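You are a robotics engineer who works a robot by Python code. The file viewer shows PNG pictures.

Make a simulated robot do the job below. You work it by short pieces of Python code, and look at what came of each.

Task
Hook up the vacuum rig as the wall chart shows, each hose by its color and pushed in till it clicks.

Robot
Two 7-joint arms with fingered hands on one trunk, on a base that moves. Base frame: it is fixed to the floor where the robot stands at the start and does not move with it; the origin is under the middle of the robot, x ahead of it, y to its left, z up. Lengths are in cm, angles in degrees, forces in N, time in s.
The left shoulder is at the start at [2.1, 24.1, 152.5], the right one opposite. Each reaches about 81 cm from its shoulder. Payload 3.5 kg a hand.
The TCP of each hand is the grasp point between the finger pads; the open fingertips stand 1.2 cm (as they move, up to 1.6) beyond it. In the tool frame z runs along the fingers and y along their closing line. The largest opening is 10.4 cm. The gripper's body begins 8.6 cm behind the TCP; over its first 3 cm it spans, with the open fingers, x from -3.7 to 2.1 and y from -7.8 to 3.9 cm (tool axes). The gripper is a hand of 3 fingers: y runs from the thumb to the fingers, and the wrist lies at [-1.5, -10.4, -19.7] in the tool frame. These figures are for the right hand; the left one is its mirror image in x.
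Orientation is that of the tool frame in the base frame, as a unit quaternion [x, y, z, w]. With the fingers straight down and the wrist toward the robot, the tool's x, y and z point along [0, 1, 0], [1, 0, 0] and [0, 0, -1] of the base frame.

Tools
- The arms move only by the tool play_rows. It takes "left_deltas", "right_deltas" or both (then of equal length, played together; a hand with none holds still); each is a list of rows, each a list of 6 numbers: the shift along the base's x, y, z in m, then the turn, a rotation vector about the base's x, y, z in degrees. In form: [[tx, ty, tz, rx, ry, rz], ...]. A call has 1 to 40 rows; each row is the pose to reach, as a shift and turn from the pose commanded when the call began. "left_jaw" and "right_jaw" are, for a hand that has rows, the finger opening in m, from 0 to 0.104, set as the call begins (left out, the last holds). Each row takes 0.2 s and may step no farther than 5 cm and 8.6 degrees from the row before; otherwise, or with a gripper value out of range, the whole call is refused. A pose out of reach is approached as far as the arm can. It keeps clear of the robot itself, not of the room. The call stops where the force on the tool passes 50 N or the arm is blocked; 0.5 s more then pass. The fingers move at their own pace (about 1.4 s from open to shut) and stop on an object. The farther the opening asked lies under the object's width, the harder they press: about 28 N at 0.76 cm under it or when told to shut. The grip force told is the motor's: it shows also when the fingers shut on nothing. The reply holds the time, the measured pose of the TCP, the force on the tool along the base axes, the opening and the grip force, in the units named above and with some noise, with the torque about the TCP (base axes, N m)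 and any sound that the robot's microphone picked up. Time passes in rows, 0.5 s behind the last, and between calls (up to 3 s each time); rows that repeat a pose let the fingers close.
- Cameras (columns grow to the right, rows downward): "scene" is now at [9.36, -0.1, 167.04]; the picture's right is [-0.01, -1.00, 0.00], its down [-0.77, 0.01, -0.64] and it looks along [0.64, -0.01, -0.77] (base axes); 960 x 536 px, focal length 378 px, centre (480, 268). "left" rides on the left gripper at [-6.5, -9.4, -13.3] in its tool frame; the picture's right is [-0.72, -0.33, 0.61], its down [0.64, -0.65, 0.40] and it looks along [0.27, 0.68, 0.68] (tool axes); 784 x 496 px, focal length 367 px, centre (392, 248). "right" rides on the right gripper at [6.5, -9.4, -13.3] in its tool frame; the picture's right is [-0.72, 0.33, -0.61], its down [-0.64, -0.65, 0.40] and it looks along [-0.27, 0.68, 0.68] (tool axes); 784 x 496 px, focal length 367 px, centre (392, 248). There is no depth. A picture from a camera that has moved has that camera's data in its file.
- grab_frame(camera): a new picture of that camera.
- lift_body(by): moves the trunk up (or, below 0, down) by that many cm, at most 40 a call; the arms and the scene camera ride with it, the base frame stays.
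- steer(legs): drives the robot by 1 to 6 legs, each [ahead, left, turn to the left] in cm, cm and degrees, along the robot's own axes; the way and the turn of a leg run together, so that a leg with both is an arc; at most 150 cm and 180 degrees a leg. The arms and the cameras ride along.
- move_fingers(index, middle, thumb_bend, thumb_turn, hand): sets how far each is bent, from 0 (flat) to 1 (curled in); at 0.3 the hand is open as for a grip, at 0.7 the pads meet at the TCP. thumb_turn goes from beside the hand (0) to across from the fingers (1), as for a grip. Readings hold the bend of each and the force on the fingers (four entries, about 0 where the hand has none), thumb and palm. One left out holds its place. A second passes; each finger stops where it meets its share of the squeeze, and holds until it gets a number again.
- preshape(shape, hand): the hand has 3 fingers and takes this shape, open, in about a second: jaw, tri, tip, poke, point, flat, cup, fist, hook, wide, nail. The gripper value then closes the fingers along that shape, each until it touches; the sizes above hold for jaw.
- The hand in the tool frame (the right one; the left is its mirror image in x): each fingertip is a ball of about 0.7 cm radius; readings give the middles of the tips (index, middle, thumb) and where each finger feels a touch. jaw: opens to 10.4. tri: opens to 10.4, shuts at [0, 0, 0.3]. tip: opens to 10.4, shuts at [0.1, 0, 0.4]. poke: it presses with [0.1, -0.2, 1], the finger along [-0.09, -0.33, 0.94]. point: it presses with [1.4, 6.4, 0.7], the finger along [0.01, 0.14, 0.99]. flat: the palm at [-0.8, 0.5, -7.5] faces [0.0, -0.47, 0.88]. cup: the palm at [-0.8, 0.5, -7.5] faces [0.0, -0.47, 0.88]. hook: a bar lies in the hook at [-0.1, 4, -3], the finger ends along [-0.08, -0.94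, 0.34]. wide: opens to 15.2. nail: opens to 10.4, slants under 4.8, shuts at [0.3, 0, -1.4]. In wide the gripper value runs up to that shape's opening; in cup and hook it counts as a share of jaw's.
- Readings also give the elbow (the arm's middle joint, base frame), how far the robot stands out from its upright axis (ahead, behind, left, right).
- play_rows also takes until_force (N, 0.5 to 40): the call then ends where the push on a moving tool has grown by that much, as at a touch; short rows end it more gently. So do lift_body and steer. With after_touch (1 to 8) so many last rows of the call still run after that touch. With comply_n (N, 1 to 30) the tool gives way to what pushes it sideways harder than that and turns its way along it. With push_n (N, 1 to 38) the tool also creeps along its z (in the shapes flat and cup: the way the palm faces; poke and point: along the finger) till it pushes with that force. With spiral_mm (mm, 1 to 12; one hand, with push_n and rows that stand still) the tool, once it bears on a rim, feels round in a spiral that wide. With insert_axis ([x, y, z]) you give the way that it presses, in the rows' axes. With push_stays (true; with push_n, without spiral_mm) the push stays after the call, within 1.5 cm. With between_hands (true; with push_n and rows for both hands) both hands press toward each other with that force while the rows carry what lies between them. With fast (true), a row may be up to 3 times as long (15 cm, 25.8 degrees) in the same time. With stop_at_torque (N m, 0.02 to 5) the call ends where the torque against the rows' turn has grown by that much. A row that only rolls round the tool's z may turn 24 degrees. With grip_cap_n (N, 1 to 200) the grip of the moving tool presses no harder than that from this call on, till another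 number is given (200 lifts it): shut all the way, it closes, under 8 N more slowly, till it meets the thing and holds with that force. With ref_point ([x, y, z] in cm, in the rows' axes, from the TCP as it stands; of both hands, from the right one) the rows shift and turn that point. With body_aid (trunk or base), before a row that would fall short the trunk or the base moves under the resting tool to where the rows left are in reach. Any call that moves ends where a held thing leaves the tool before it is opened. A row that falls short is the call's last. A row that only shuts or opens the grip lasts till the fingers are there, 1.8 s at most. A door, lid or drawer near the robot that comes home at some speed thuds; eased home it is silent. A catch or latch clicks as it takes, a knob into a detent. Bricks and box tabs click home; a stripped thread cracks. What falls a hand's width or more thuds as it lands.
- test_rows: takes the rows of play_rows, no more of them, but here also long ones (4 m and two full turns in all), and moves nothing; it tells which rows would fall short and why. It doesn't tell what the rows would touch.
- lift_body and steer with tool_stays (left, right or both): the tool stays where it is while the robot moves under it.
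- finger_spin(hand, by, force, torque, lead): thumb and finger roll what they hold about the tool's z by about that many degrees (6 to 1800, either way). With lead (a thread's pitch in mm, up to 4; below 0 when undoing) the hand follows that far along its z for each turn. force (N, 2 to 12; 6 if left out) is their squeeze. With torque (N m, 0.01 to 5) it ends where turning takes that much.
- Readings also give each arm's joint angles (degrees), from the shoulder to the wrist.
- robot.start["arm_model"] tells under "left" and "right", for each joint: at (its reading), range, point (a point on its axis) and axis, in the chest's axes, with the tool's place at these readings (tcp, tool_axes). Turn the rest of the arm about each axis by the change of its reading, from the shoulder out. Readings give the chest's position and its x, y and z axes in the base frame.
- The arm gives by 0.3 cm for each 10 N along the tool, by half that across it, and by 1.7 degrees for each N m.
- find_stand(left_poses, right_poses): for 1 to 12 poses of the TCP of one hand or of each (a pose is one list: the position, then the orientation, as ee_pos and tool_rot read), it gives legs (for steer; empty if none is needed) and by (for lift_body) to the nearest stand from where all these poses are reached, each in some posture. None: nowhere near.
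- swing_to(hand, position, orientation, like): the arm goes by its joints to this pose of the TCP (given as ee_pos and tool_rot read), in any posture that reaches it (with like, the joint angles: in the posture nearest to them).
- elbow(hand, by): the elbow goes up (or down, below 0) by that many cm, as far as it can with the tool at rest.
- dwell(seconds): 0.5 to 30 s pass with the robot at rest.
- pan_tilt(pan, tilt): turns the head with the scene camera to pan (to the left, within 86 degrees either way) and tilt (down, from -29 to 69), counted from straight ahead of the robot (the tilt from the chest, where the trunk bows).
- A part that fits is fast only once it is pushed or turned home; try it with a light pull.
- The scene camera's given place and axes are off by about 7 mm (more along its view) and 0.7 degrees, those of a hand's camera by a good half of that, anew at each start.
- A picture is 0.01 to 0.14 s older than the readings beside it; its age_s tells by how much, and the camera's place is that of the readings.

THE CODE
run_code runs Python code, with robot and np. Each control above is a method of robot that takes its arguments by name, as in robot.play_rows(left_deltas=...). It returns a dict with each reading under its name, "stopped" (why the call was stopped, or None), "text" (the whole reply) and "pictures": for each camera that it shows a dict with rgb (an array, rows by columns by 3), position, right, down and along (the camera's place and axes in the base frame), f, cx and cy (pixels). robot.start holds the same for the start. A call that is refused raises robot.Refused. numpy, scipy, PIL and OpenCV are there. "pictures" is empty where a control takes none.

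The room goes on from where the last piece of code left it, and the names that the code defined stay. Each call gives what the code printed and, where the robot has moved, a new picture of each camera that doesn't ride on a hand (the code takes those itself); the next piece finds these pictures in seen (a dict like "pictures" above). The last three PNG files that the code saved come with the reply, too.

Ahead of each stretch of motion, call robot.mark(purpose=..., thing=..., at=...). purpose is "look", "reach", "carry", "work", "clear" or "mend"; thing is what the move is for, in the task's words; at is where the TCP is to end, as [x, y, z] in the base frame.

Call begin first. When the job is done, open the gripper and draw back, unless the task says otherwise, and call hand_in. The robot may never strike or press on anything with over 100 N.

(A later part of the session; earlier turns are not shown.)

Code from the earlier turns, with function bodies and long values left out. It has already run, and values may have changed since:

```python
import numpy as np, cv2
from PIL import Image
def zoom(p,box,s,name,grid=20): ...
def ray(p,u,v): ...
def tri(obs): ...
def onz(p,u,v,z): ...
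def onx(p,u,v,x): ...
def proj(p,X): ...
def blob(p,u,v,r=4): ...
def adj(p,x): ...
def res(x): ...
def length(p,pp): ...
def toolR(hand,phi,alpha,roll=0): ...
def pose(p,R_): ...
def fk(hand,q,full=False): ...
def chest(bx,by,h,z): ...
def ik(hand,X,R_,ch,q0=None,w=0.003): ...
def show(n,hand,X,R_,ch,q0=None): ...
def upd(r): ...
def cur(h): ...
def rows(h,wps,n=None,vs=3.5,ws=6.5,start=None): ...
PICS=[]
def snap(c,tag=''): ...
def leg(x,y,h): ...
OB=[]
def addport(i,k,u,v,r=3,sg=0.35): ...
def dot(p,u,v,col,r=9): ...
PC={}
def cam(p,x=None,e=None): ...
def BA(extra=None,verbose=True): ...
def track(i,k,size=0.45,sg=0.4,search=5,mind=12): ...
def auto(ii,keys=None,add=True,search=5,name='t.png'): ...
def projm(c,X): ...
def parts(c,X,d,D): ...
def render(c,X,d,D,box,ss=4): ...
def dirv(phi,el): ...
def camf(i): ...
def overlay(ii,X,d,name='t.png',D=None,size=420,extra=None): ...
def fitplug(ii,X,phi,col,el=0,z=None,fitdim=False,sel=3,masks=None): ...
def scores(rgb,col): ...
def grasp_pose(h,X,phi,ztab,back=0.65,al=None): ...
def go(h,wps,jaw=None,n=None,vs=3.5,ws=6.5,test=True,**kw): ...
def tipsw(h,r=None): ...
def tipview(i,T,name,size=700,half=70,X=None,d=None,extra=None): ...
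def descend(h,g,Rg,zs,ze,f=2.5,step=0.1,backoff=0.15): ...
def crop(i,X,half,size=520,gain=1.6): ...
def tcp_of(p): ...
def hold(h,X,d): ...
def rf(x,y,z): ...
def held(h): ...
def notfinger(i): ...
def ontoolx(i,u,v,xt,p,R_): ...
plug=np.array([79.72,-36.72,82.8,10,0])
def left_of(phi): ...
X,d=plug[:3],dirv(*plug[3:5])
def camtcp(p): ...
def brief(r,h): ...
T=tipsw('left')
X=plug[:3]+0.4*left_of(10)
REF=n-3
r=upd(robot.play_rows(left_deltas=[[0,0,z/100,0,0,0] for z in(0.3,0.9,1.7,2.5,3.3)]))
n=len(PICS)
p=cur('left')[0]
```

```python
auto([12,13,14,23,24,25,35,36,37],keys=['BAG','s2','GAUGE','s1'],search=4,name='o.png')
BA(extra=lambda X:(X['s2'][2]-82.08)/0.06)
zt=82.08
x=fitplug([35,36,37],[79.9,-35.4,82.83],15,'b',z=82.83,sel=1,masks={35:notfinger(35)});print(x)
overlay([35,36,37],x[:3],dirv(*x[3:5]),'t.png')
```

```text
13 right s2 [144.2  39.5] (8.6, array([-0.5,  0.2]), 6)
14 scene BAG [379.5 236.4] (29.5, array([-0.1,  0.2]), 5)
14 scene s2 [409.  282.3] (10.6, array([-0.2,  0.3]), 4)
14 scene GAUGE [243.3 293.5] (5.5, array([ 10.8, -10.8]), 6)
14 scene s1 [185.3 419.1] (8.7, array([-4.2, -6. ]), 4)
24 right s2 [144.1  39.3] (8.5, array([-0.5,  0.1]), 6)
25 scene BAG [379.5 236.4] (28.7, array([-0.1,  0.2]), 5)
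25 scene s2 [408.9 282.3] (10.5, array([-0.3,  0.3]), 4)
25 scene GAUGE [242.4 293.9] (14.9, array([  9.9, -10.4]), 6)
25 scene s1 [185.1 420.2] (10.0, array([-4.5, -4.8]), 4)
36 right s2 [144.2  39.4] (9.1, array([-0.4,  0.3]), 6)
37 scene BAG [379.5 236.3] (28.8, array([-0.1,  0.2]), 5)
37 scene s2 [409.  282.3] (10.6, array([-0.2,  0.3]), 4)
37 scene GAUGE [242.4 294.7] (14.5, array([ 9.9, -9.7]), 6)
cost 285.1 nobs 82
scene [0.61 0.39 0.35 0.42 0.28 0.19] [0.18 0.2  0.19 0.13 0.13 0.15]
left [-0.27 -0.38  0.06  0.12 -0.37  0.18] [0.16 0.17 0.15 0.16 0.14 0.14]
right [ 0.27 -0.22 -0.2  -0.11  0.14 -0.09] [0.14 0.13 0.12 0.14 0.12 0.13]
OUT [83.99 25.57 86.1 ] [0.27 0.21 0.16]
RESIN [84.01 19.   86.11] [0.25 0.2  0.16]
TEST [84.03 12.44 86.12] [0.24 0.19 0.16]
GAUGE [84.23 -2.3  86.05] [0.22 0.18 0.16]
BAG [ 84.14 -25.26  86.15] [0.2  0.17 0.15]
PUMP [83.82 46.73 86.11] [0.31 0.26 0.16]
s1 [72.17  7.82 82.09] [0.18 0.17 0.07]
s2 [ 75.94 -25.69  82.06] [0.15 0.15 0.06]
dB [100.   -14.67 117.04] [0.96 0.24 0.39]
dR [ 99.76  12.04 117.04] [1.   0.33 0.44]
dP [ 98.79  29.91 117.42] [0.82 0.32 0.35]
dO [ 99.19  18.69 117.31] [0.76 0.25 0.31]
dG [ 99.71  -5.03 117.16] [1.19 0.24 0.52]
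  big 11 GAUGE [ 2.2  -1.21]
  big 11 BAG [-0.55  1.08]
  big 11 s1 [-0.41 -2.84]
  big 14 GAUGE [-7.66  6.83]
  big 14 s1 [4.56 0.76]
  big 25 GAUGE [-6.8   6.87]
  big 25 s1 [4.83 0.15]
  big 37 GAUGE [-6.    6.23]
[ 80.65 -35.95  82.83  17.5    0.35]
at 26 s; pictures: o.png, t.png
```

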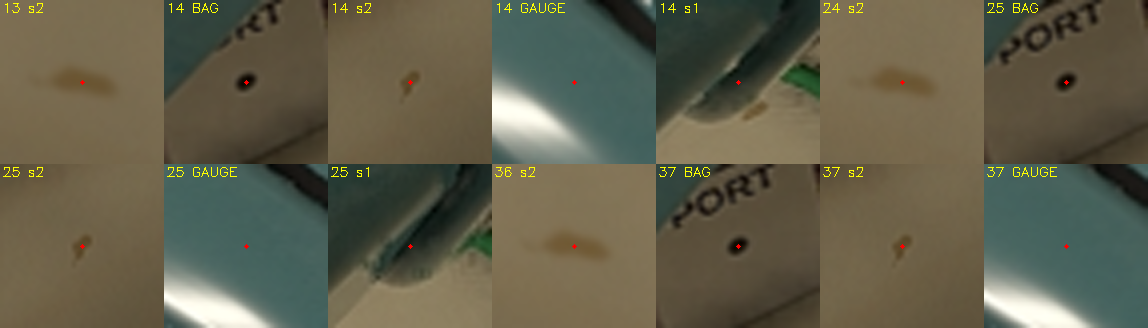

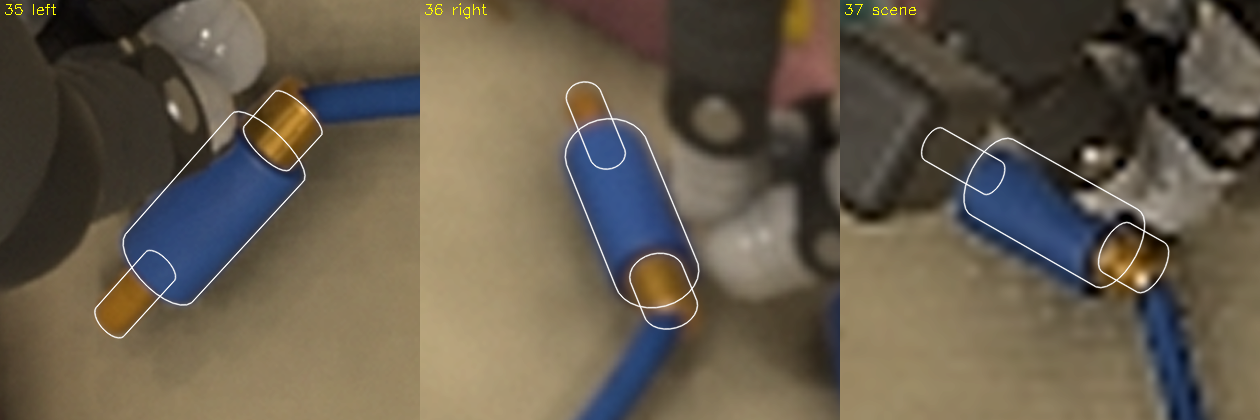

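```python
OB[:]=[o for o in OB if o[0]<12]
TZ=lambda X:(X['s2'][2]-82.08)/0.07
BA(extra=TZ,verbose=False);BA(extra=TZ)
for i in list(PC):
    if i>=12: del PC[i]
for i in range(12,len(PICS)):
    if PICS[i]['cam']=='scene':PC[i]=PC[11]
    if PICS[i]['cam']=='right':PC[i]=PC[10]
x=fitplug([35,36,37],[80.4,-35.8,82.83],17,'b',z=82.83,sel=1,masks={35:notfinger(35)});print(x)
overlay([35,36,37],x[:3],dirv(*x[3:5]),'t.png')
tw=fitplug([9,10,11],[79.9,-40.65,82.83],4,'b',z=82.83,sel=1);print('twin',tw)
```

```text
cost 18.3 nobs 68
scene [ 0.39 -0.08  1.01 -0.06  0.41  0.17] [0.2  0.21 0.18 0.12 0.14 0.15]
left [-0.08 -0.38  0.21  0.04 -0.21  0.02] [0.15 0.16 0.15 0.15 0.13 0.14]
right [ 0.18 -0.18 -0.15 -0.17  0.1  -0.26] [0.15 0.15 0.14 0.15 0.13 0.13]
OUT [83.24 25.25 86.39] [0.25 0.21 0.15]
RESIN [83.28 18.75 86.39] [0.23 0.2  0.15]
TEST [83.32 12.27 86.39] [0.22 0.19 0.15]
GAUGE [83.45 -2.21 86.39] [0.2  0.17 0.14]
BAG [ 83.62 -25.17  86.41] [0.18 0.16 0.14]
PUMP [83.06 46.18 86.39] [0.29 0.25 0.15]
s1 [71.79  7.64 82.09] [0.18 0.16 0.08]
s2 [ 75.7  -25.64  82.07] [0.15 0.15 0.07]
dB [ 98.81 -14.45 117.17] [0.92 0.24 0.38]
dR [ 98.47  11.83 117.16] [0.96 0.32 0.43]
dP [ 98.18  29.66 117.13] [0.8  0.32 0.34]
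dO [ 98.58  18.56 117.06] [0.74 0.25 0.31]
dG [ 98.44  -4.94 117.31] [1.14 0.24 0.51]
[ 80.36 -35.85  82.82  17.05  -0.69]
twin [ 79.89 -40.76  82.83   5.36  -1.19]
at 26 s; pictures: t.png
```

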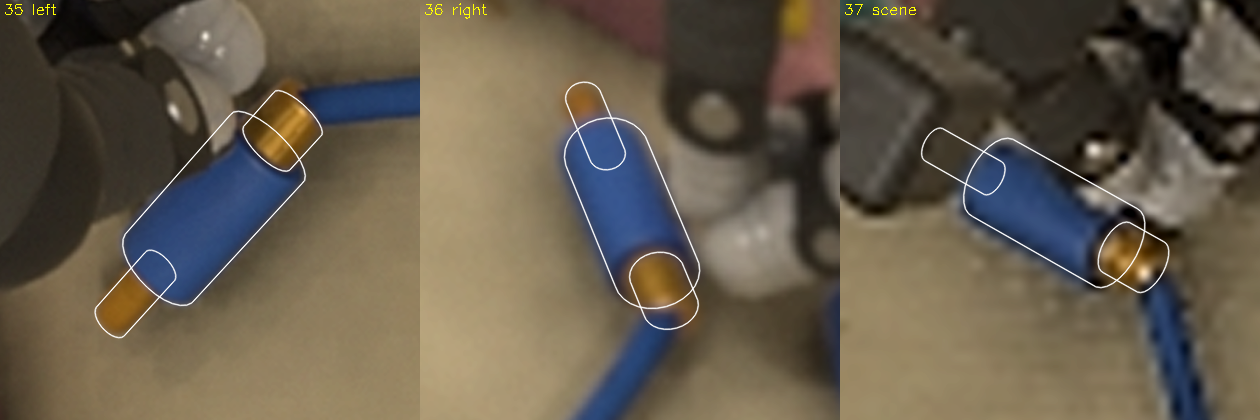

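```python
plug=x[:5].copy();plug[4]=0
Rg=toolR('left',plug[3],6);g=plug[:3]-0.2*dirv(plug[3],0)
robot.mark(purpose='mend',thing='blue hose, first plug (grip anew with the nails)',at=[float(g[0]),float(g[1]),83.0])
r=go('left',[(np.array([g[0],g[1],86.3]),Rg)],n=3)
r=upd(robot.preshape(shape='nail',hand='left'));brief(r,'left');print(r['left_bend'])
a=snap('left','e1');b=snap('right','e1');c=snap('scene','e1');n=len(PICS);p=cur('left')[0]
Image.fromarray(np.hstack([crop(n-3,p,200,600,1.3),crop(n-2,p+[0,0,-1],90,600),crop(n-1,p,70,600)])).save('t.png')
```

```text
t 26.5 stopped None
   left ee_pos [80.12, -35.78, 86.27]
   left tool_rot [0.988, 0.149, 0.05, -0.008]
   left ft_force [1.0, 0.5, -0.1]
   left moment [0.03, 0.0, 0.0]
   left grip_width 0.0
   left grasp_force 28.4
   left finger forces [0.0, 0.0, 0.0, 0.0, 0.0, 0.1]
   left fingertips [[-0.73, 0.16, 0.25], [0.93, 0.46, 0.33], [0.18, 0.37, 0.03]]
   left joint angles [60.6, 6.1, -41.3, 68.5, 32.5, -69.4, -3.6]
   left elbow [66.23, -0.68, 100.45]
   robot x, y, heading: [25.07, -3.4, -34.4]
   chest position: [29.49, -6.16, 117.69]
t 27.4 stopped None
   left ee_pos [80.1, -35.79, 86.26]
   left tool_rot [0.988, 0.147, 0.051, -0.009]
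   left ft_force [0.1, -0.1, -0.2]
   left moment [0.02, 0.03, 0.01]
   left grip_width 9.49
   left grasp_force 0.1
   left finger forces [0.0, 0.0, 0.0, 0.0, 0.0, 0.0]
   left fingertips [[-0.22, 5.5, 0.53], [0.91, -0.51, -4.43], [0.13, -5.59, 0.26]]
   left joint angles [60.6, 6.0, -41.3, 68.5, 32.5, -69.5, -3.7]
   left elbow [66.23, -0.68, 100.45]
   robot x, y, heading: [25.07, -3.4, -34.4]
   chest position: [29.49, -6.15, 117.69]
[0.32, 0.91, 0.34, 0.98]
at 30 s; pictures: scene, t.png
```

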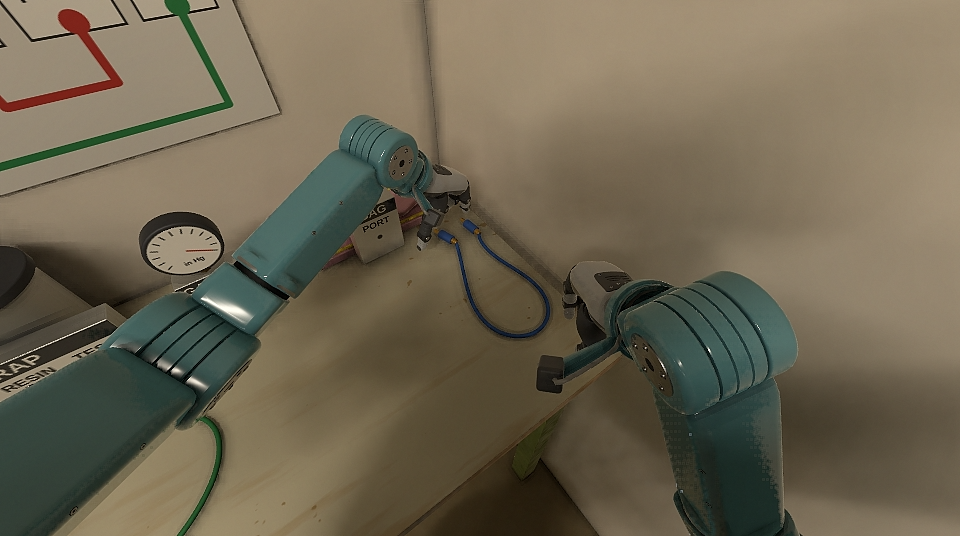

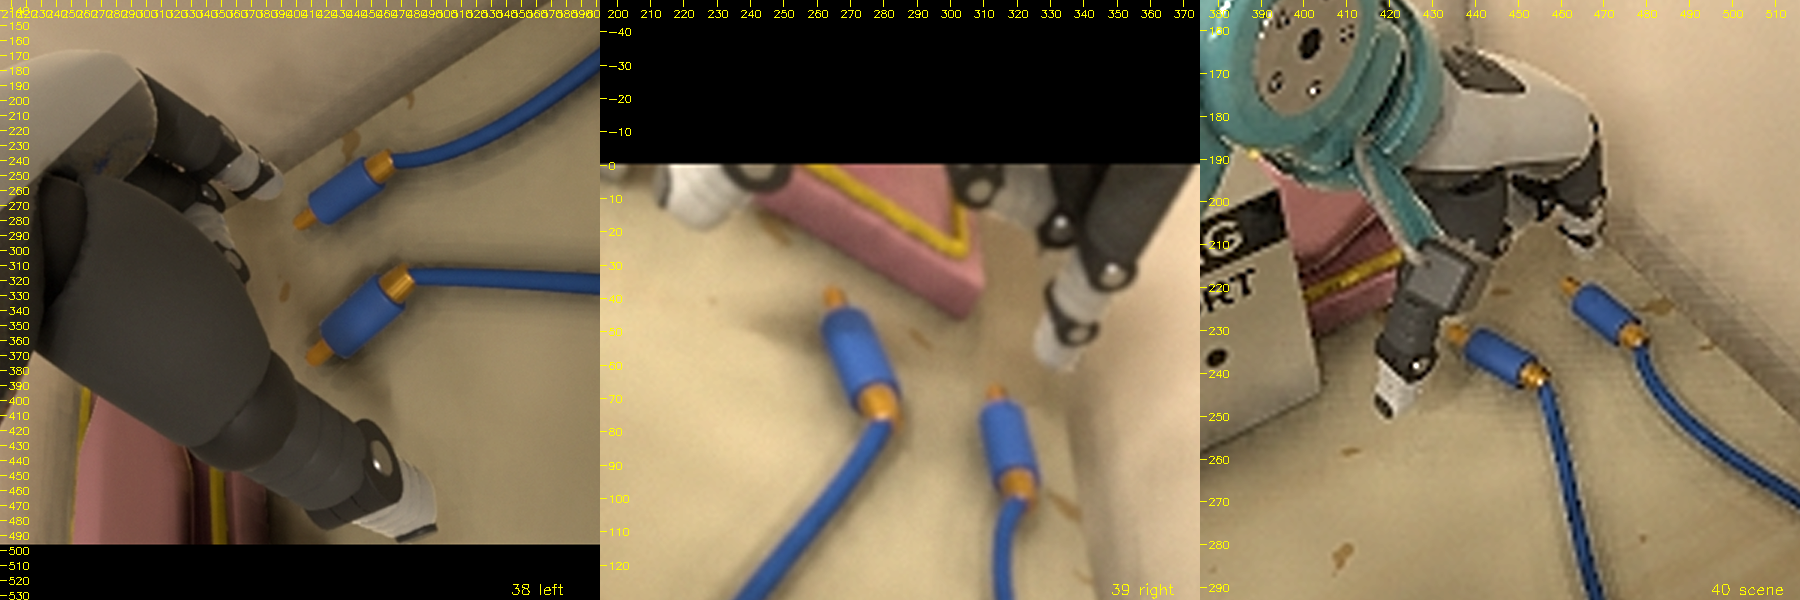

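```python
x=fitplug([38,39,40],plug[:3],17,'b',z=82.83,sel=1);print(x)
x=fitplug([38],plug[:3],17,'b',z=82.83,sel=0.1);print(x)
p,R_=cur('left')
r=upd(robot.play_rows(left_deltas=[[0,0,z/100,0,0,0] for z in(-0.1,-0.25,-0.45,-0.7,-1.0,-1.3)],left_jaw=0.026));brief(r,'left');print(r['left_bend'])
a=snap('left','e2');b=snap('right','e2');c=snap('scene','e2');n=len(PICS);T=tipsw('left')[[0,2]]
X,d=plug[:3],dirv(*plug[3:5])
Image.fromarray(np.hstack([tipview(n-3,T,None,half=90,X=X,d=d,size=600),tipview(n-2,T,None,half=50,X=X,d=d,size=600),tipview(n-1,T,None,half=35,X=X,d=d,size=600)])).save('t.png')
```

```text
[ 80.24 -35.93  82.83  17.37  -1.3 ]
[ 80.24 -35.95  82.83  17.94  -0.02]
t 33.3 stopped None
   left ee_pos [80.27, -35.85, 84.99]
   left tool_rot [0.988, 0.147, 0.051, -0.009]
   left ft_force [0.1, 0.1, 0.5]
   left moment [-0.03, 0.0, 0.02]
   left grip_width 2.87
   left grasp_force 3.8
   left finger forces [0.0, 0.1, 0.0, 0.0, 0.0, 0.0]
   left fingertips [[-0.19, 2.04, -1.37], [0.92, -0.47, -4.72], [-0.03, -2.31, -1.5]]
   left joint angles [59.9, 5.8, -41.5, 66.7, 32.3, -67.4, -4.4]
   left elbow [65.9, -0.79, 100.12]
   robot x, y, heading: [25.07, -3.4, -34.4]
   chest position: [29.49, -6.15, 117.69]
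[0.71, 0.93, 0.5, 1.0]
at 33 s; pictures: scene, t.png
```

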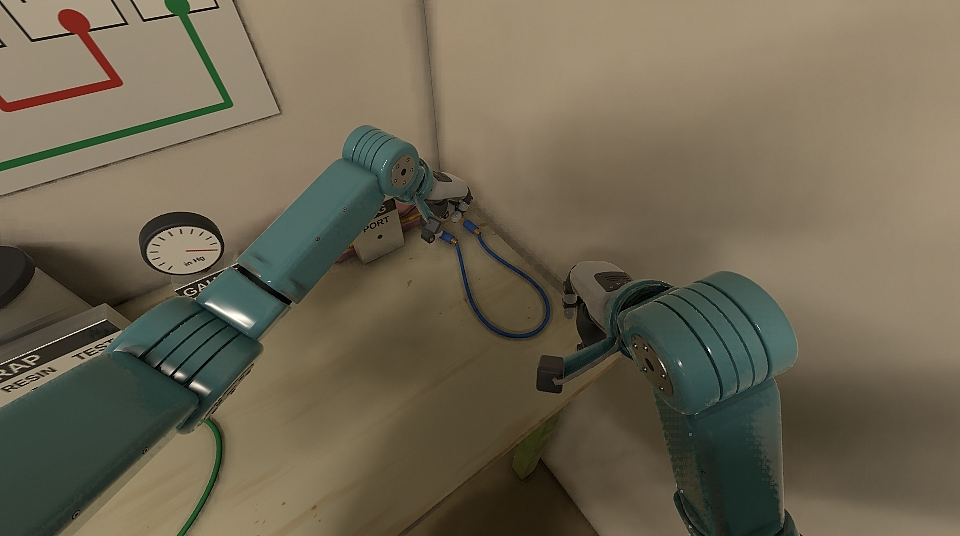

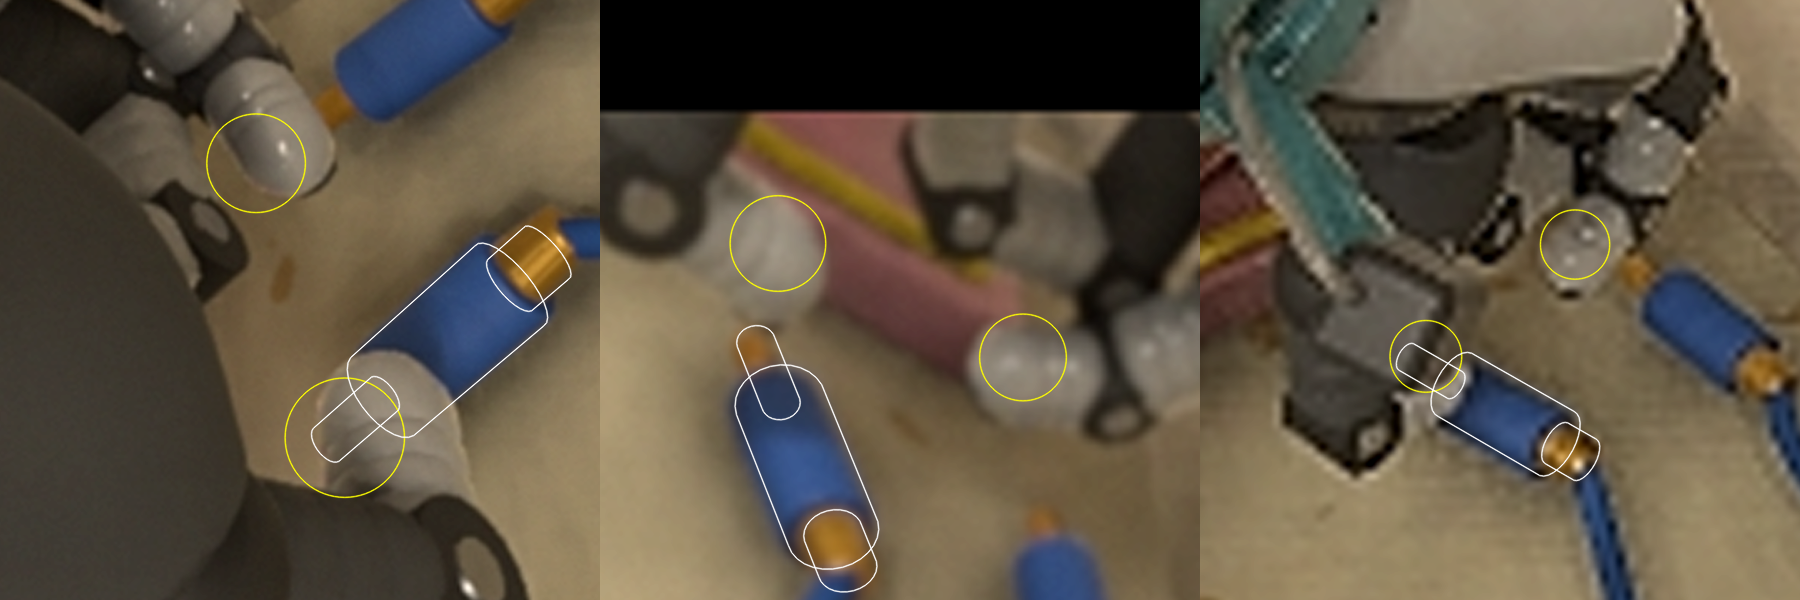

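```python
plug=np.array([80.27,-35.9,82.83,17.5,0]);A=11
PIN=np.array([-0.1,-0.05,-1.42])
def nail_pose(h,X,phi,back=0.68,al=None):
    R_=toolR(h,phi,A if al is None else al);pin=PIN*[1 if h=='left' else -1,1,1]
    P_=np.array(X,float)-back*dirv(phi,0);P_[2]=zt+0.95
    return P_-R_.apply(pin),R_
g,Rg=nail_pose('left',plug[:3],plug[3]);print(g)
r=descend('left',g,Rg,g[2]+0.6,g[2]-0.7,f=3,backoff=0.0)
a=snap('left','e3');b=snap('right','e3');c=snap('scene','e3');n=len(PICS);T=tipsw('left')[[0,2]]
X,d=plug[:3],dirv(*plug[3:5])
Image.fromarray(np.hstack([tipview(n-3,T,None,half=90,X=X,d=d,size=600),tipview(n-2,T,None,half=50,X=X,d=d,size=600),tipview(n-1,T,None,half=35,X=X,d=d,size=600)])).save('t.png')
```

```text
[ 79.99 -36.04  81.66]
t 37.5 stopped None
   left ee_pos [79.97, -36.11, 81.49]
   left tool_rot [0.984, 0.15, 0.098, -0.012]
   left ft_force [-0.1, 1.8, 2.0]
   left moment [-0.06, -0.01, 0.01]
   left grip_width 2.56
   left grasp_force 0.2
   left finger forces [1.6, 0.0, 0.1, 0.0, 0.0, 0.0]
   left fingertips [[-0.19, 2.04, -1.37], [0.92, -0.47, -4.72], [-0.18, -2.09, -1.43]]
   left touch [[-0.59, 1.62, -0.79], None, None]
   left joint angles [56.8, 4.7, -44.9, 65.6, 24.9, -62.4, -2.2]
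   left elbow [64.71, -0.65, 98.57]
   a touch in row 16; it went on from row 20
   robot x, y, heading: [25.07, -3.4, -34.4]
   chest position: [29.48, -6.14, 117.69]
at 38 s; pictures: scene, t.png
```

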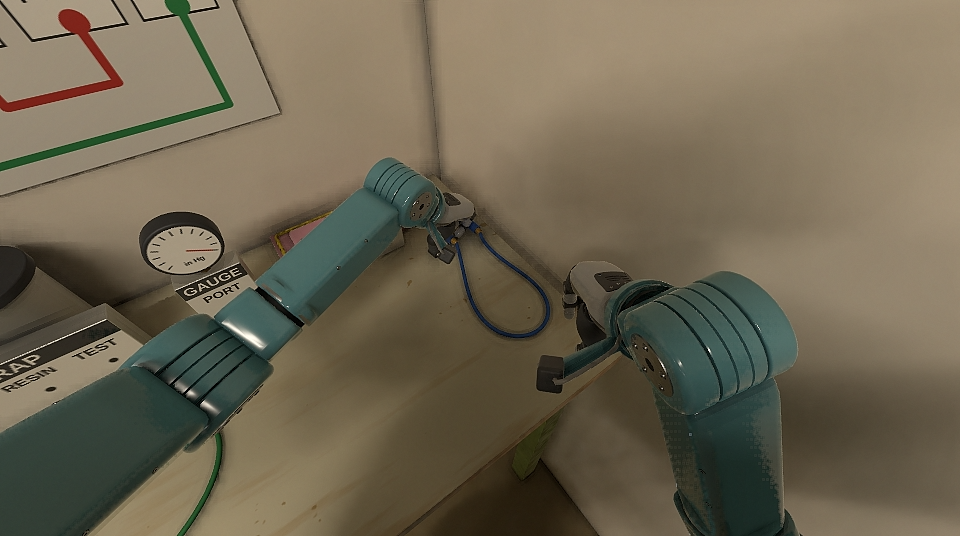

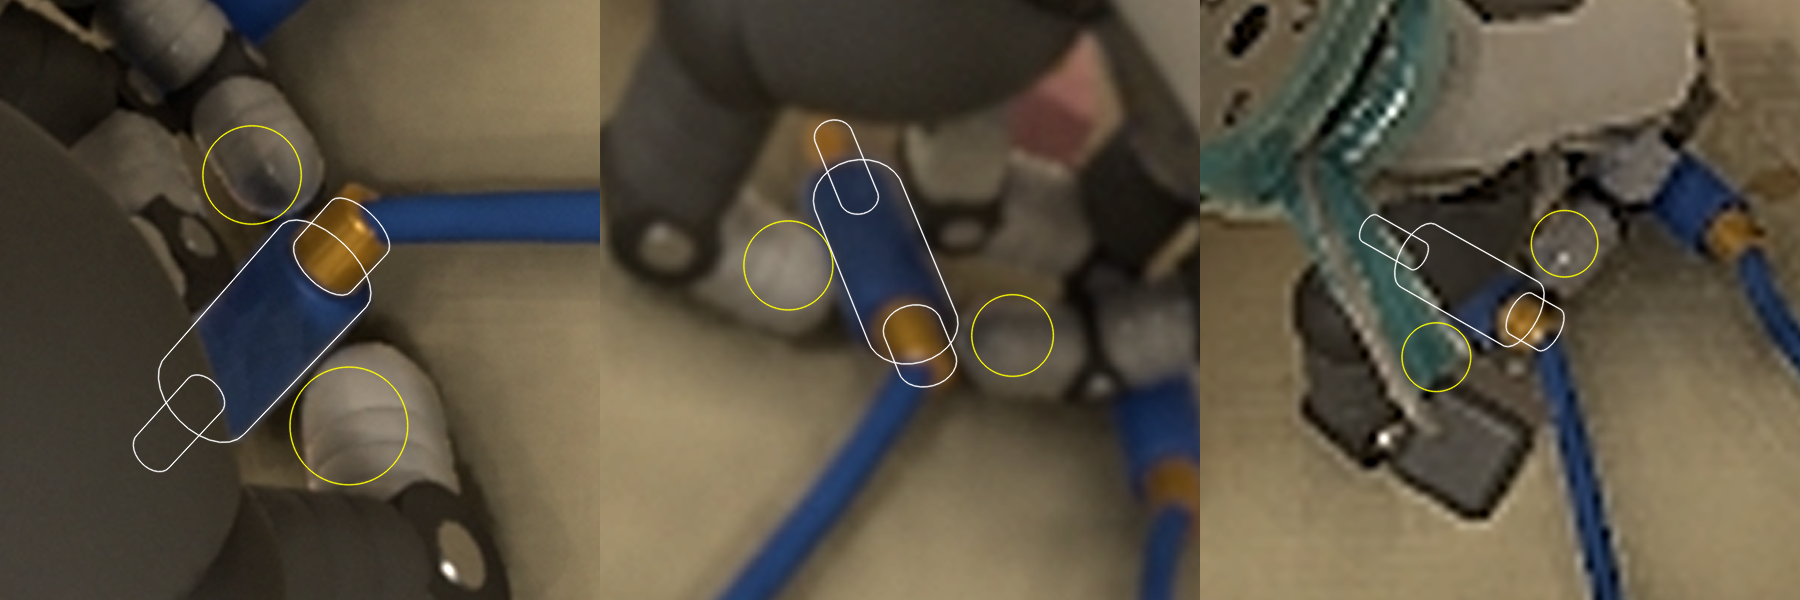

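```python
r=upd(robot.play_rows(left_deltas=[[0,0,0,0,0,0]]*3,left_jaw=0.0,grip_cap_n=5,push_n=3,insert_axis=[0,0,-1]));brief(r,'left');print(r['left_bend'])
a=snap('left','e4');b=snap('right','e4');c=snap('scene','e4');n=len(PICS);T=tipsw('left')[[0,2]]
Image.fromarray(np.hstack([tipview(n-3,T,None,half=70,X=X,d=d,size=600),tipview(n-2,T,None,half=40,X=X,d=d,size=600),tipview(n-1,T,None,half=35,X=X,d=d,size=600)])).save('t.png')
```

```text
t 39.7 stopped None
   left ee_pos [79.89, -36.07, 81.26]
   left tool_rot [0.984, 0.15, 0.098, -0.012]
   left ft_force [-0.6, 0.4, 3.7]
   left moment [-0.05, 0.01, 0.0]
   left grip_width 1.12
   left grasp_force 5.0
   left finger forces [9.1, 0.0, 0.1, 0.0, 6.2, 0.0]
   left fingertips [[-0.29, 1.22, -1.35], [0.89, -0.37, -5.61], [-0.34, -1.37, -1.44]]
   left touch [[-0.39, 1.01, -1.16], None, [-0.28, -0.9, -1.51]]
   left joint angles [56.6, 4.8, -44.9, 65.9, 24.8, -62.3, -2.1]
   left elbow [64.7, -0.32, 98.41]
   robot x, y, heading: [25.07, -3.4, -34.4]
   chest position: [29.47, -6.14, 117.69]
[0.74, 0.99, 0.5, 1.0]
at 40 s; pictures: scene, t.png
```

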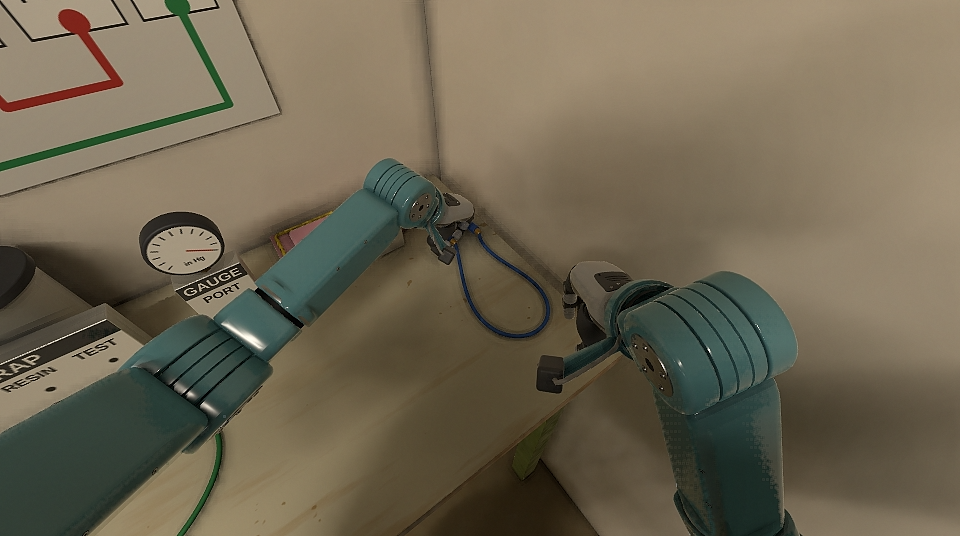

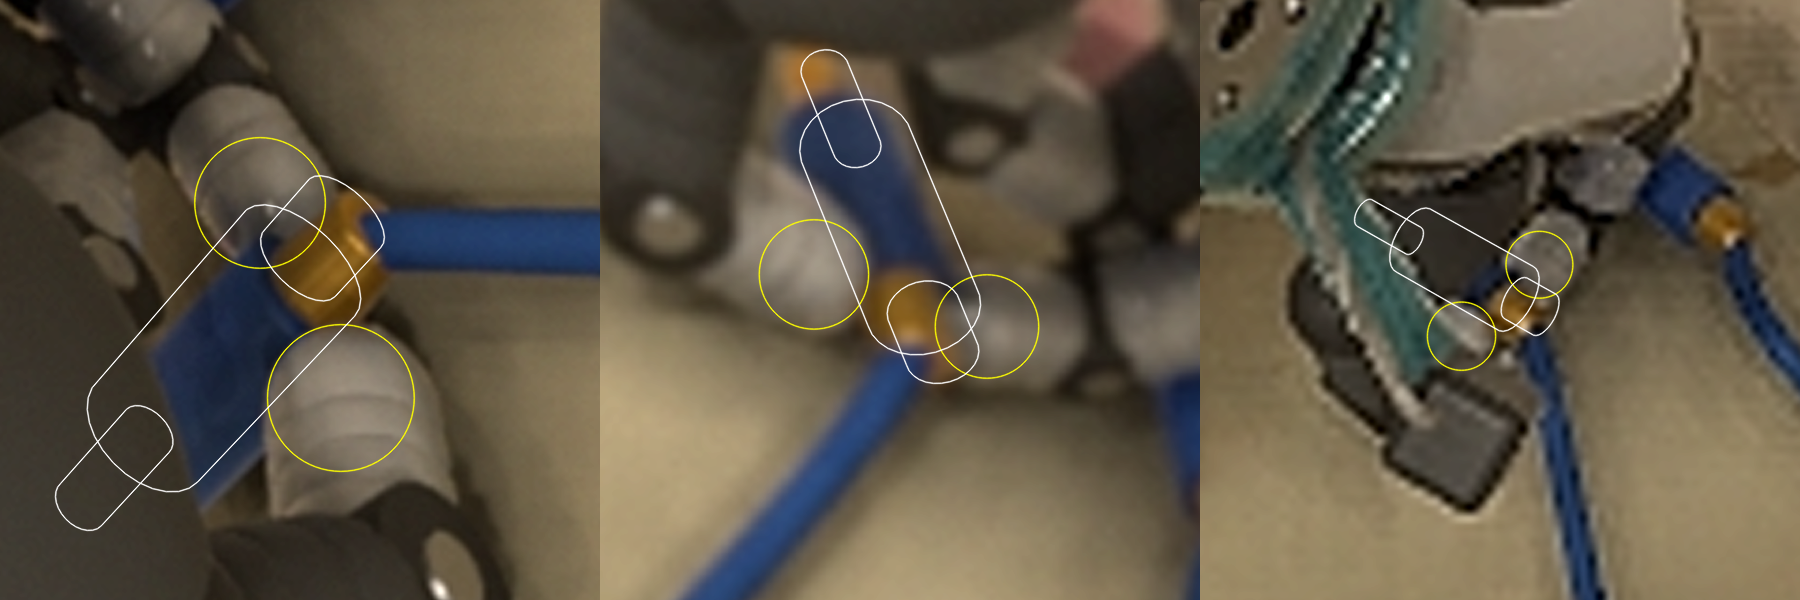

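```python
REF=n-3;pREF=cur('left')
r=upd(robot.play_rows(left_deltas=[[0,0,z/100,0,0,0] for z in(0.4,1.1,1.9,2.7,3.5)]));brief(r,'left')
a=snap('left','e5');b=snap('right','e5');c=snap('scene','e5');n=len(PICS)
p=cur('left')[0]+[0,0,1.4];p0=pREF[0]+[0,0,1.4]
Image.fromarray(np.vstack([np.hstack([crop(REF,p0,65),crop(REF+1,p0,35),crop(REF+2,p0,25)]),np.hstack([crop(n-3,p,65),crop(n-2,p,35),crop(n-1,p,25)])])).save('t.png')
```

```text
t 41.2 stopped None
   left ee_pos [79.99, -35.97, 84.91]
   left tool_rot [0.984, 0.151, 0.096, -0.013]
   left ft_force [-0.7, 0.2, -0.4]
   left moment [-0.02, 0.01, -0.02]
   left grip_width 1.14
   left grasp_force 3.2
   left finger forces [3.3, 0.1, 0.1, 0.0, 3.2, 0.0]
   left fingertips [[-0.42, 1.14, -1.36], [0.87, -0.27, -5.36], [-0.3, -1.52, -1.5]]
   left touch [[-0.23, 0.72, -1.38], None, [-0.27, -0.9, -1.5]]
   left joint angles [58.6, 5.5, -43.9, 70.1, 25.8, -67.8, -1.5]
   left elbow [65.49, -0.68, 99.37]
   robot x, y, heading: [25.07, -3.4, -34.4]
   chest position: [29.5, -6.16, 117.69]
at 41 s; pictures: scene, t.png
```

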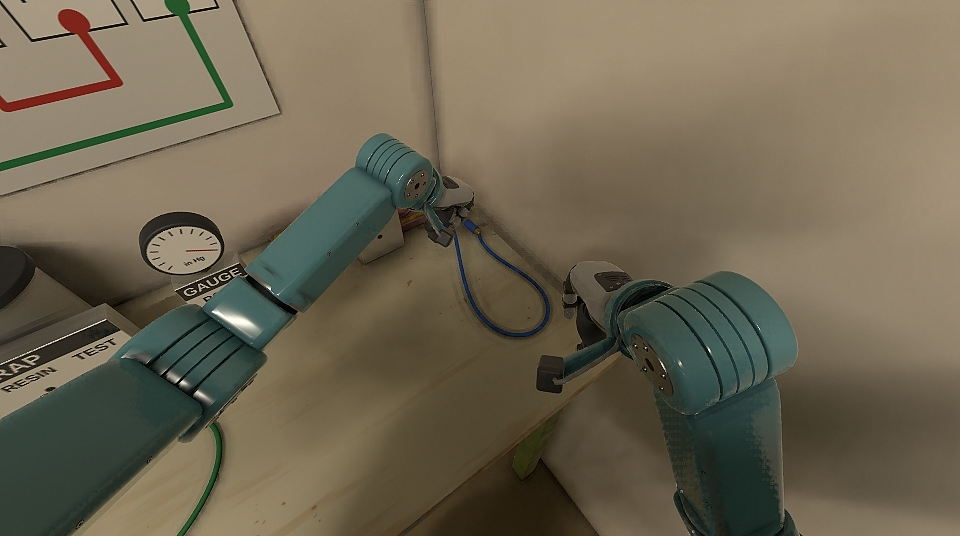

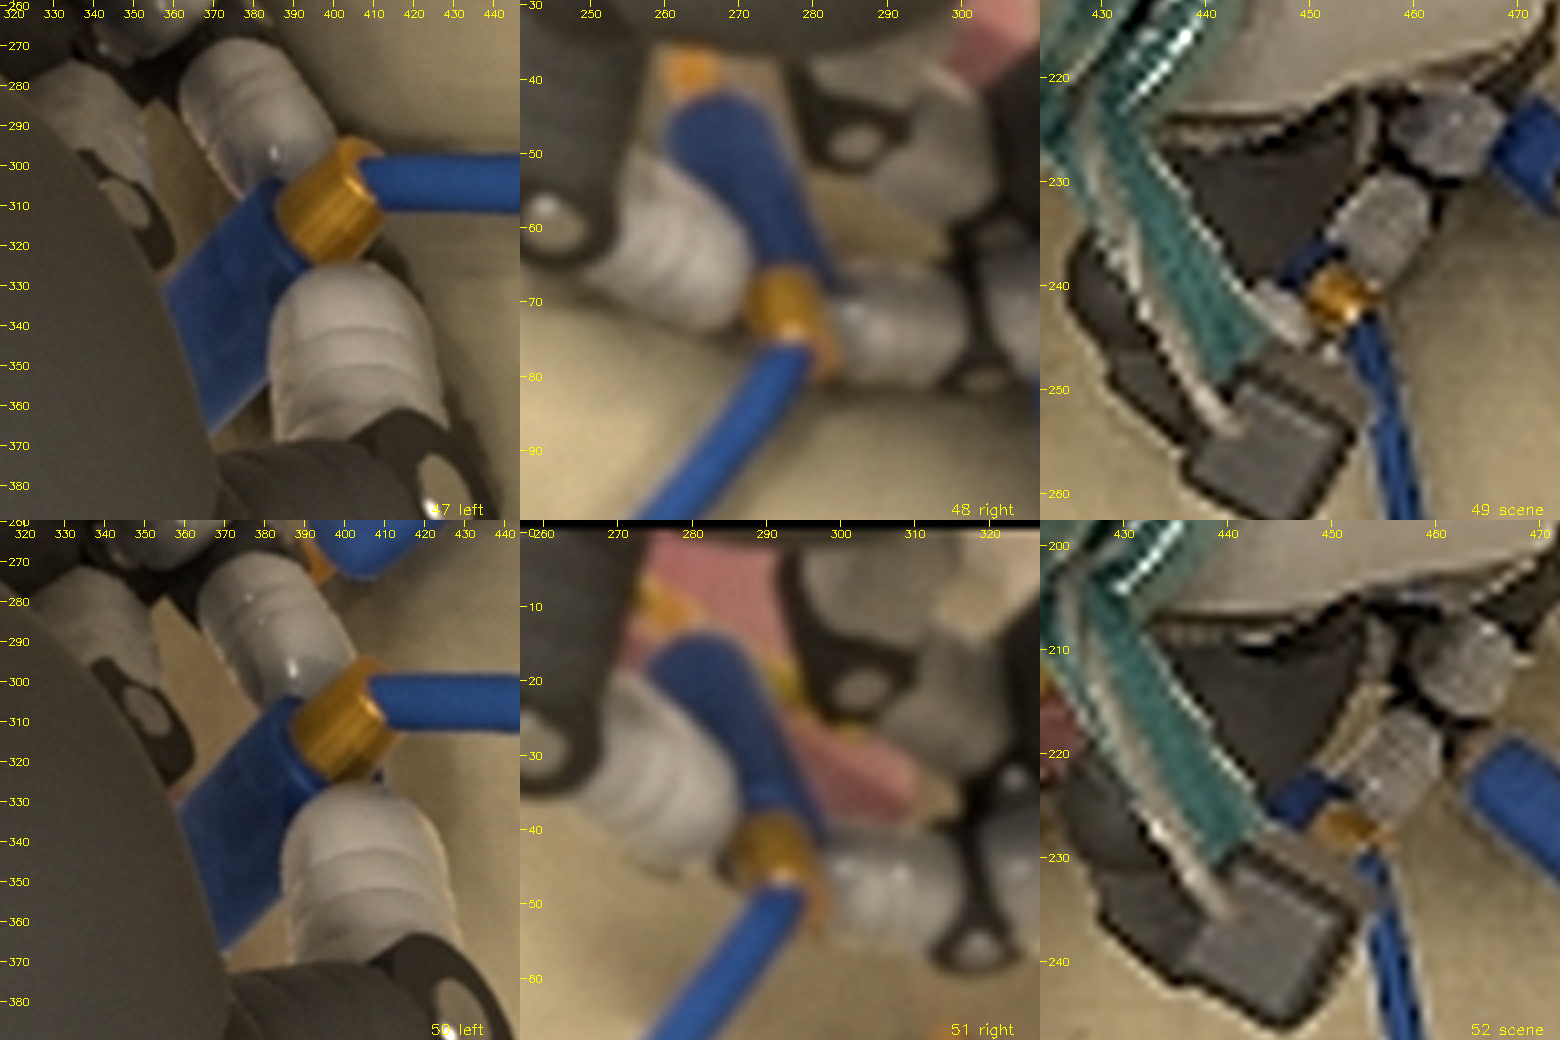

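```python
a=snap('left','e6');b=snap('right','e6');c=snap('scene','e6');n=len(PICS)
for i in range(12,len(PICS)):
    if PICS[i]['cam']=='scene':PC[i]=PC[11]
    if PICS[i]['cam']=='right':PC[i]=PC[10]
def notfinger(i,thr=0.095):
    w=cv2.GaussianBlur(PICS[i]['rgb'].astype(np.float32),(0,0),0.8);s=w.sum(2)+25
    sat=(w.max(2)-w.min(2))/s
    m=(sat<thr).astype(np.uint8);m=cv2.morphologyEx(m,cv2.MORPH_OPEN,np.ones((4,4),np.uint8));m=cv2.dilate(m,np.ones((5,5),np.uint8))
    return 1.0-m
p,R_=cur('left');X0=p+R_.apply([-0.3,-0.1,-1.45])+0.9*dirv(18,0);print(X0)
x=fitplug([n-3,n-2],X0,18,'b',sel=5,masks={i:notfinger(i) for i in(n-3,n-2)});print(x)
overlay([n-3,n-2,n-1],x[:3],dirv(*x[3:5]),'o.png',size=520)
print(hold('left',x[:3],dirv(*x[3:5])))
p=p+[0,0,1.4]
Image.fromarray(np.hstack([crop(50,p,65),crop(n-3,p,65),(notfinger(n-3)[260:390,318:448,None]*np.ones(3)*255).astype(np.uint8).repeat(4,0).repeat(4,1)])).save('t.png')
```

```text
[ 80.27 -35.76  86.27]
[ 81.05 -35.84  85.6   20.72   2.18]
(array([ 1.17,  0.19, -0.47]), array([ 0.99, -0.06,  0.15]))
at 41 s; pictures: o.png, t.png
```

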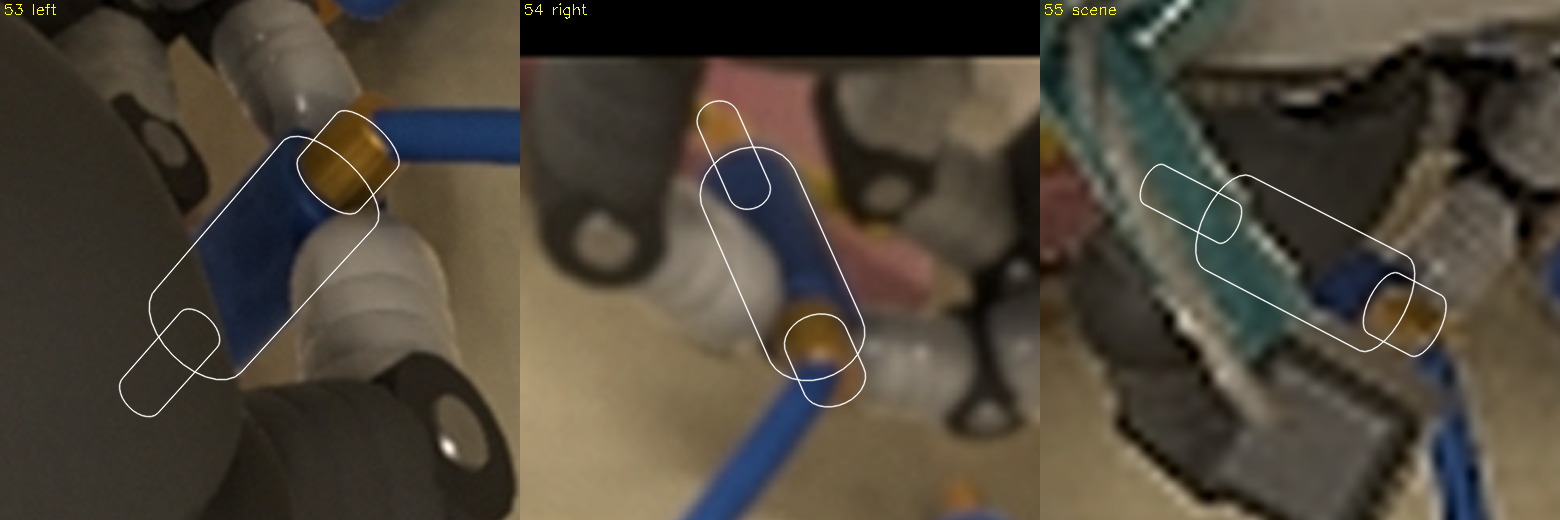

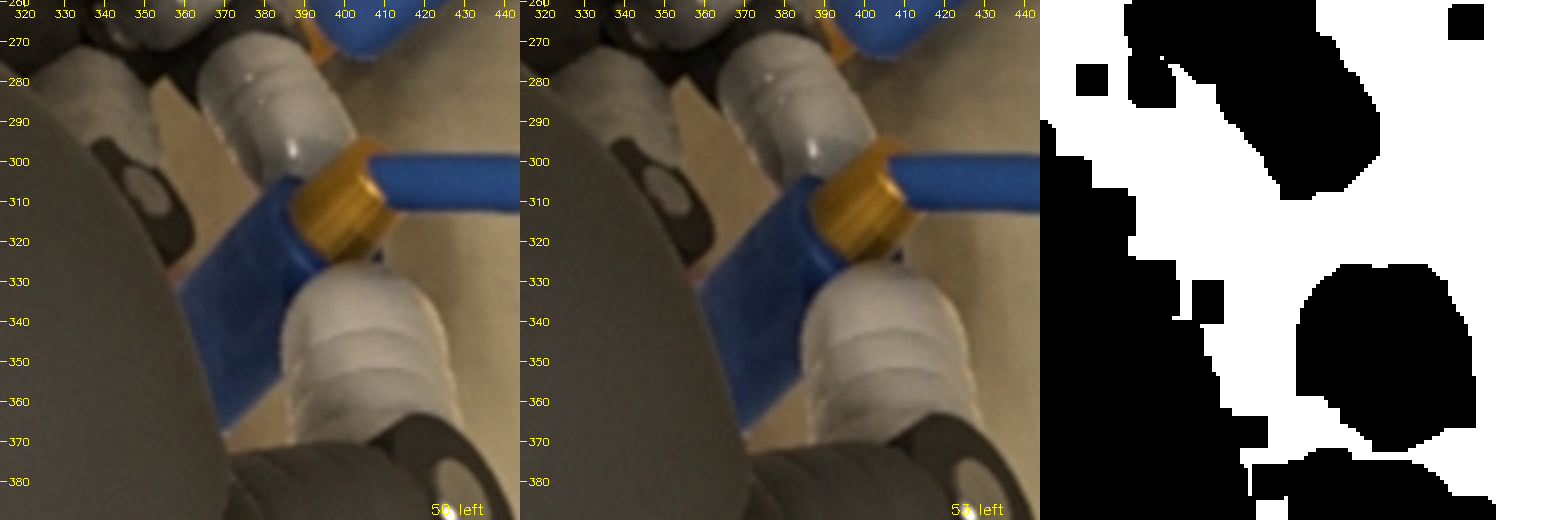

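```python
x38=fitplug([38],plug[:3],17,'b',z=82.86,sel=0.1);print(x38)
Image.fromarray(np.hstack([crop(38,x38[:3],45,800,1.5),crop(54,X0,28,800,1.9)])).save('t.png')
overlay([38],x38[:3],dirv(*x38[3:5]),'o.png',size=800)
Image.fromarray(crop(53,X0,48,960,1.9)).save('l.png')
```

```text
[ 80.22 -35.94  82.85  17.93  -0.02]
at 41 s; pictures: t.png, o.png, l.png
```

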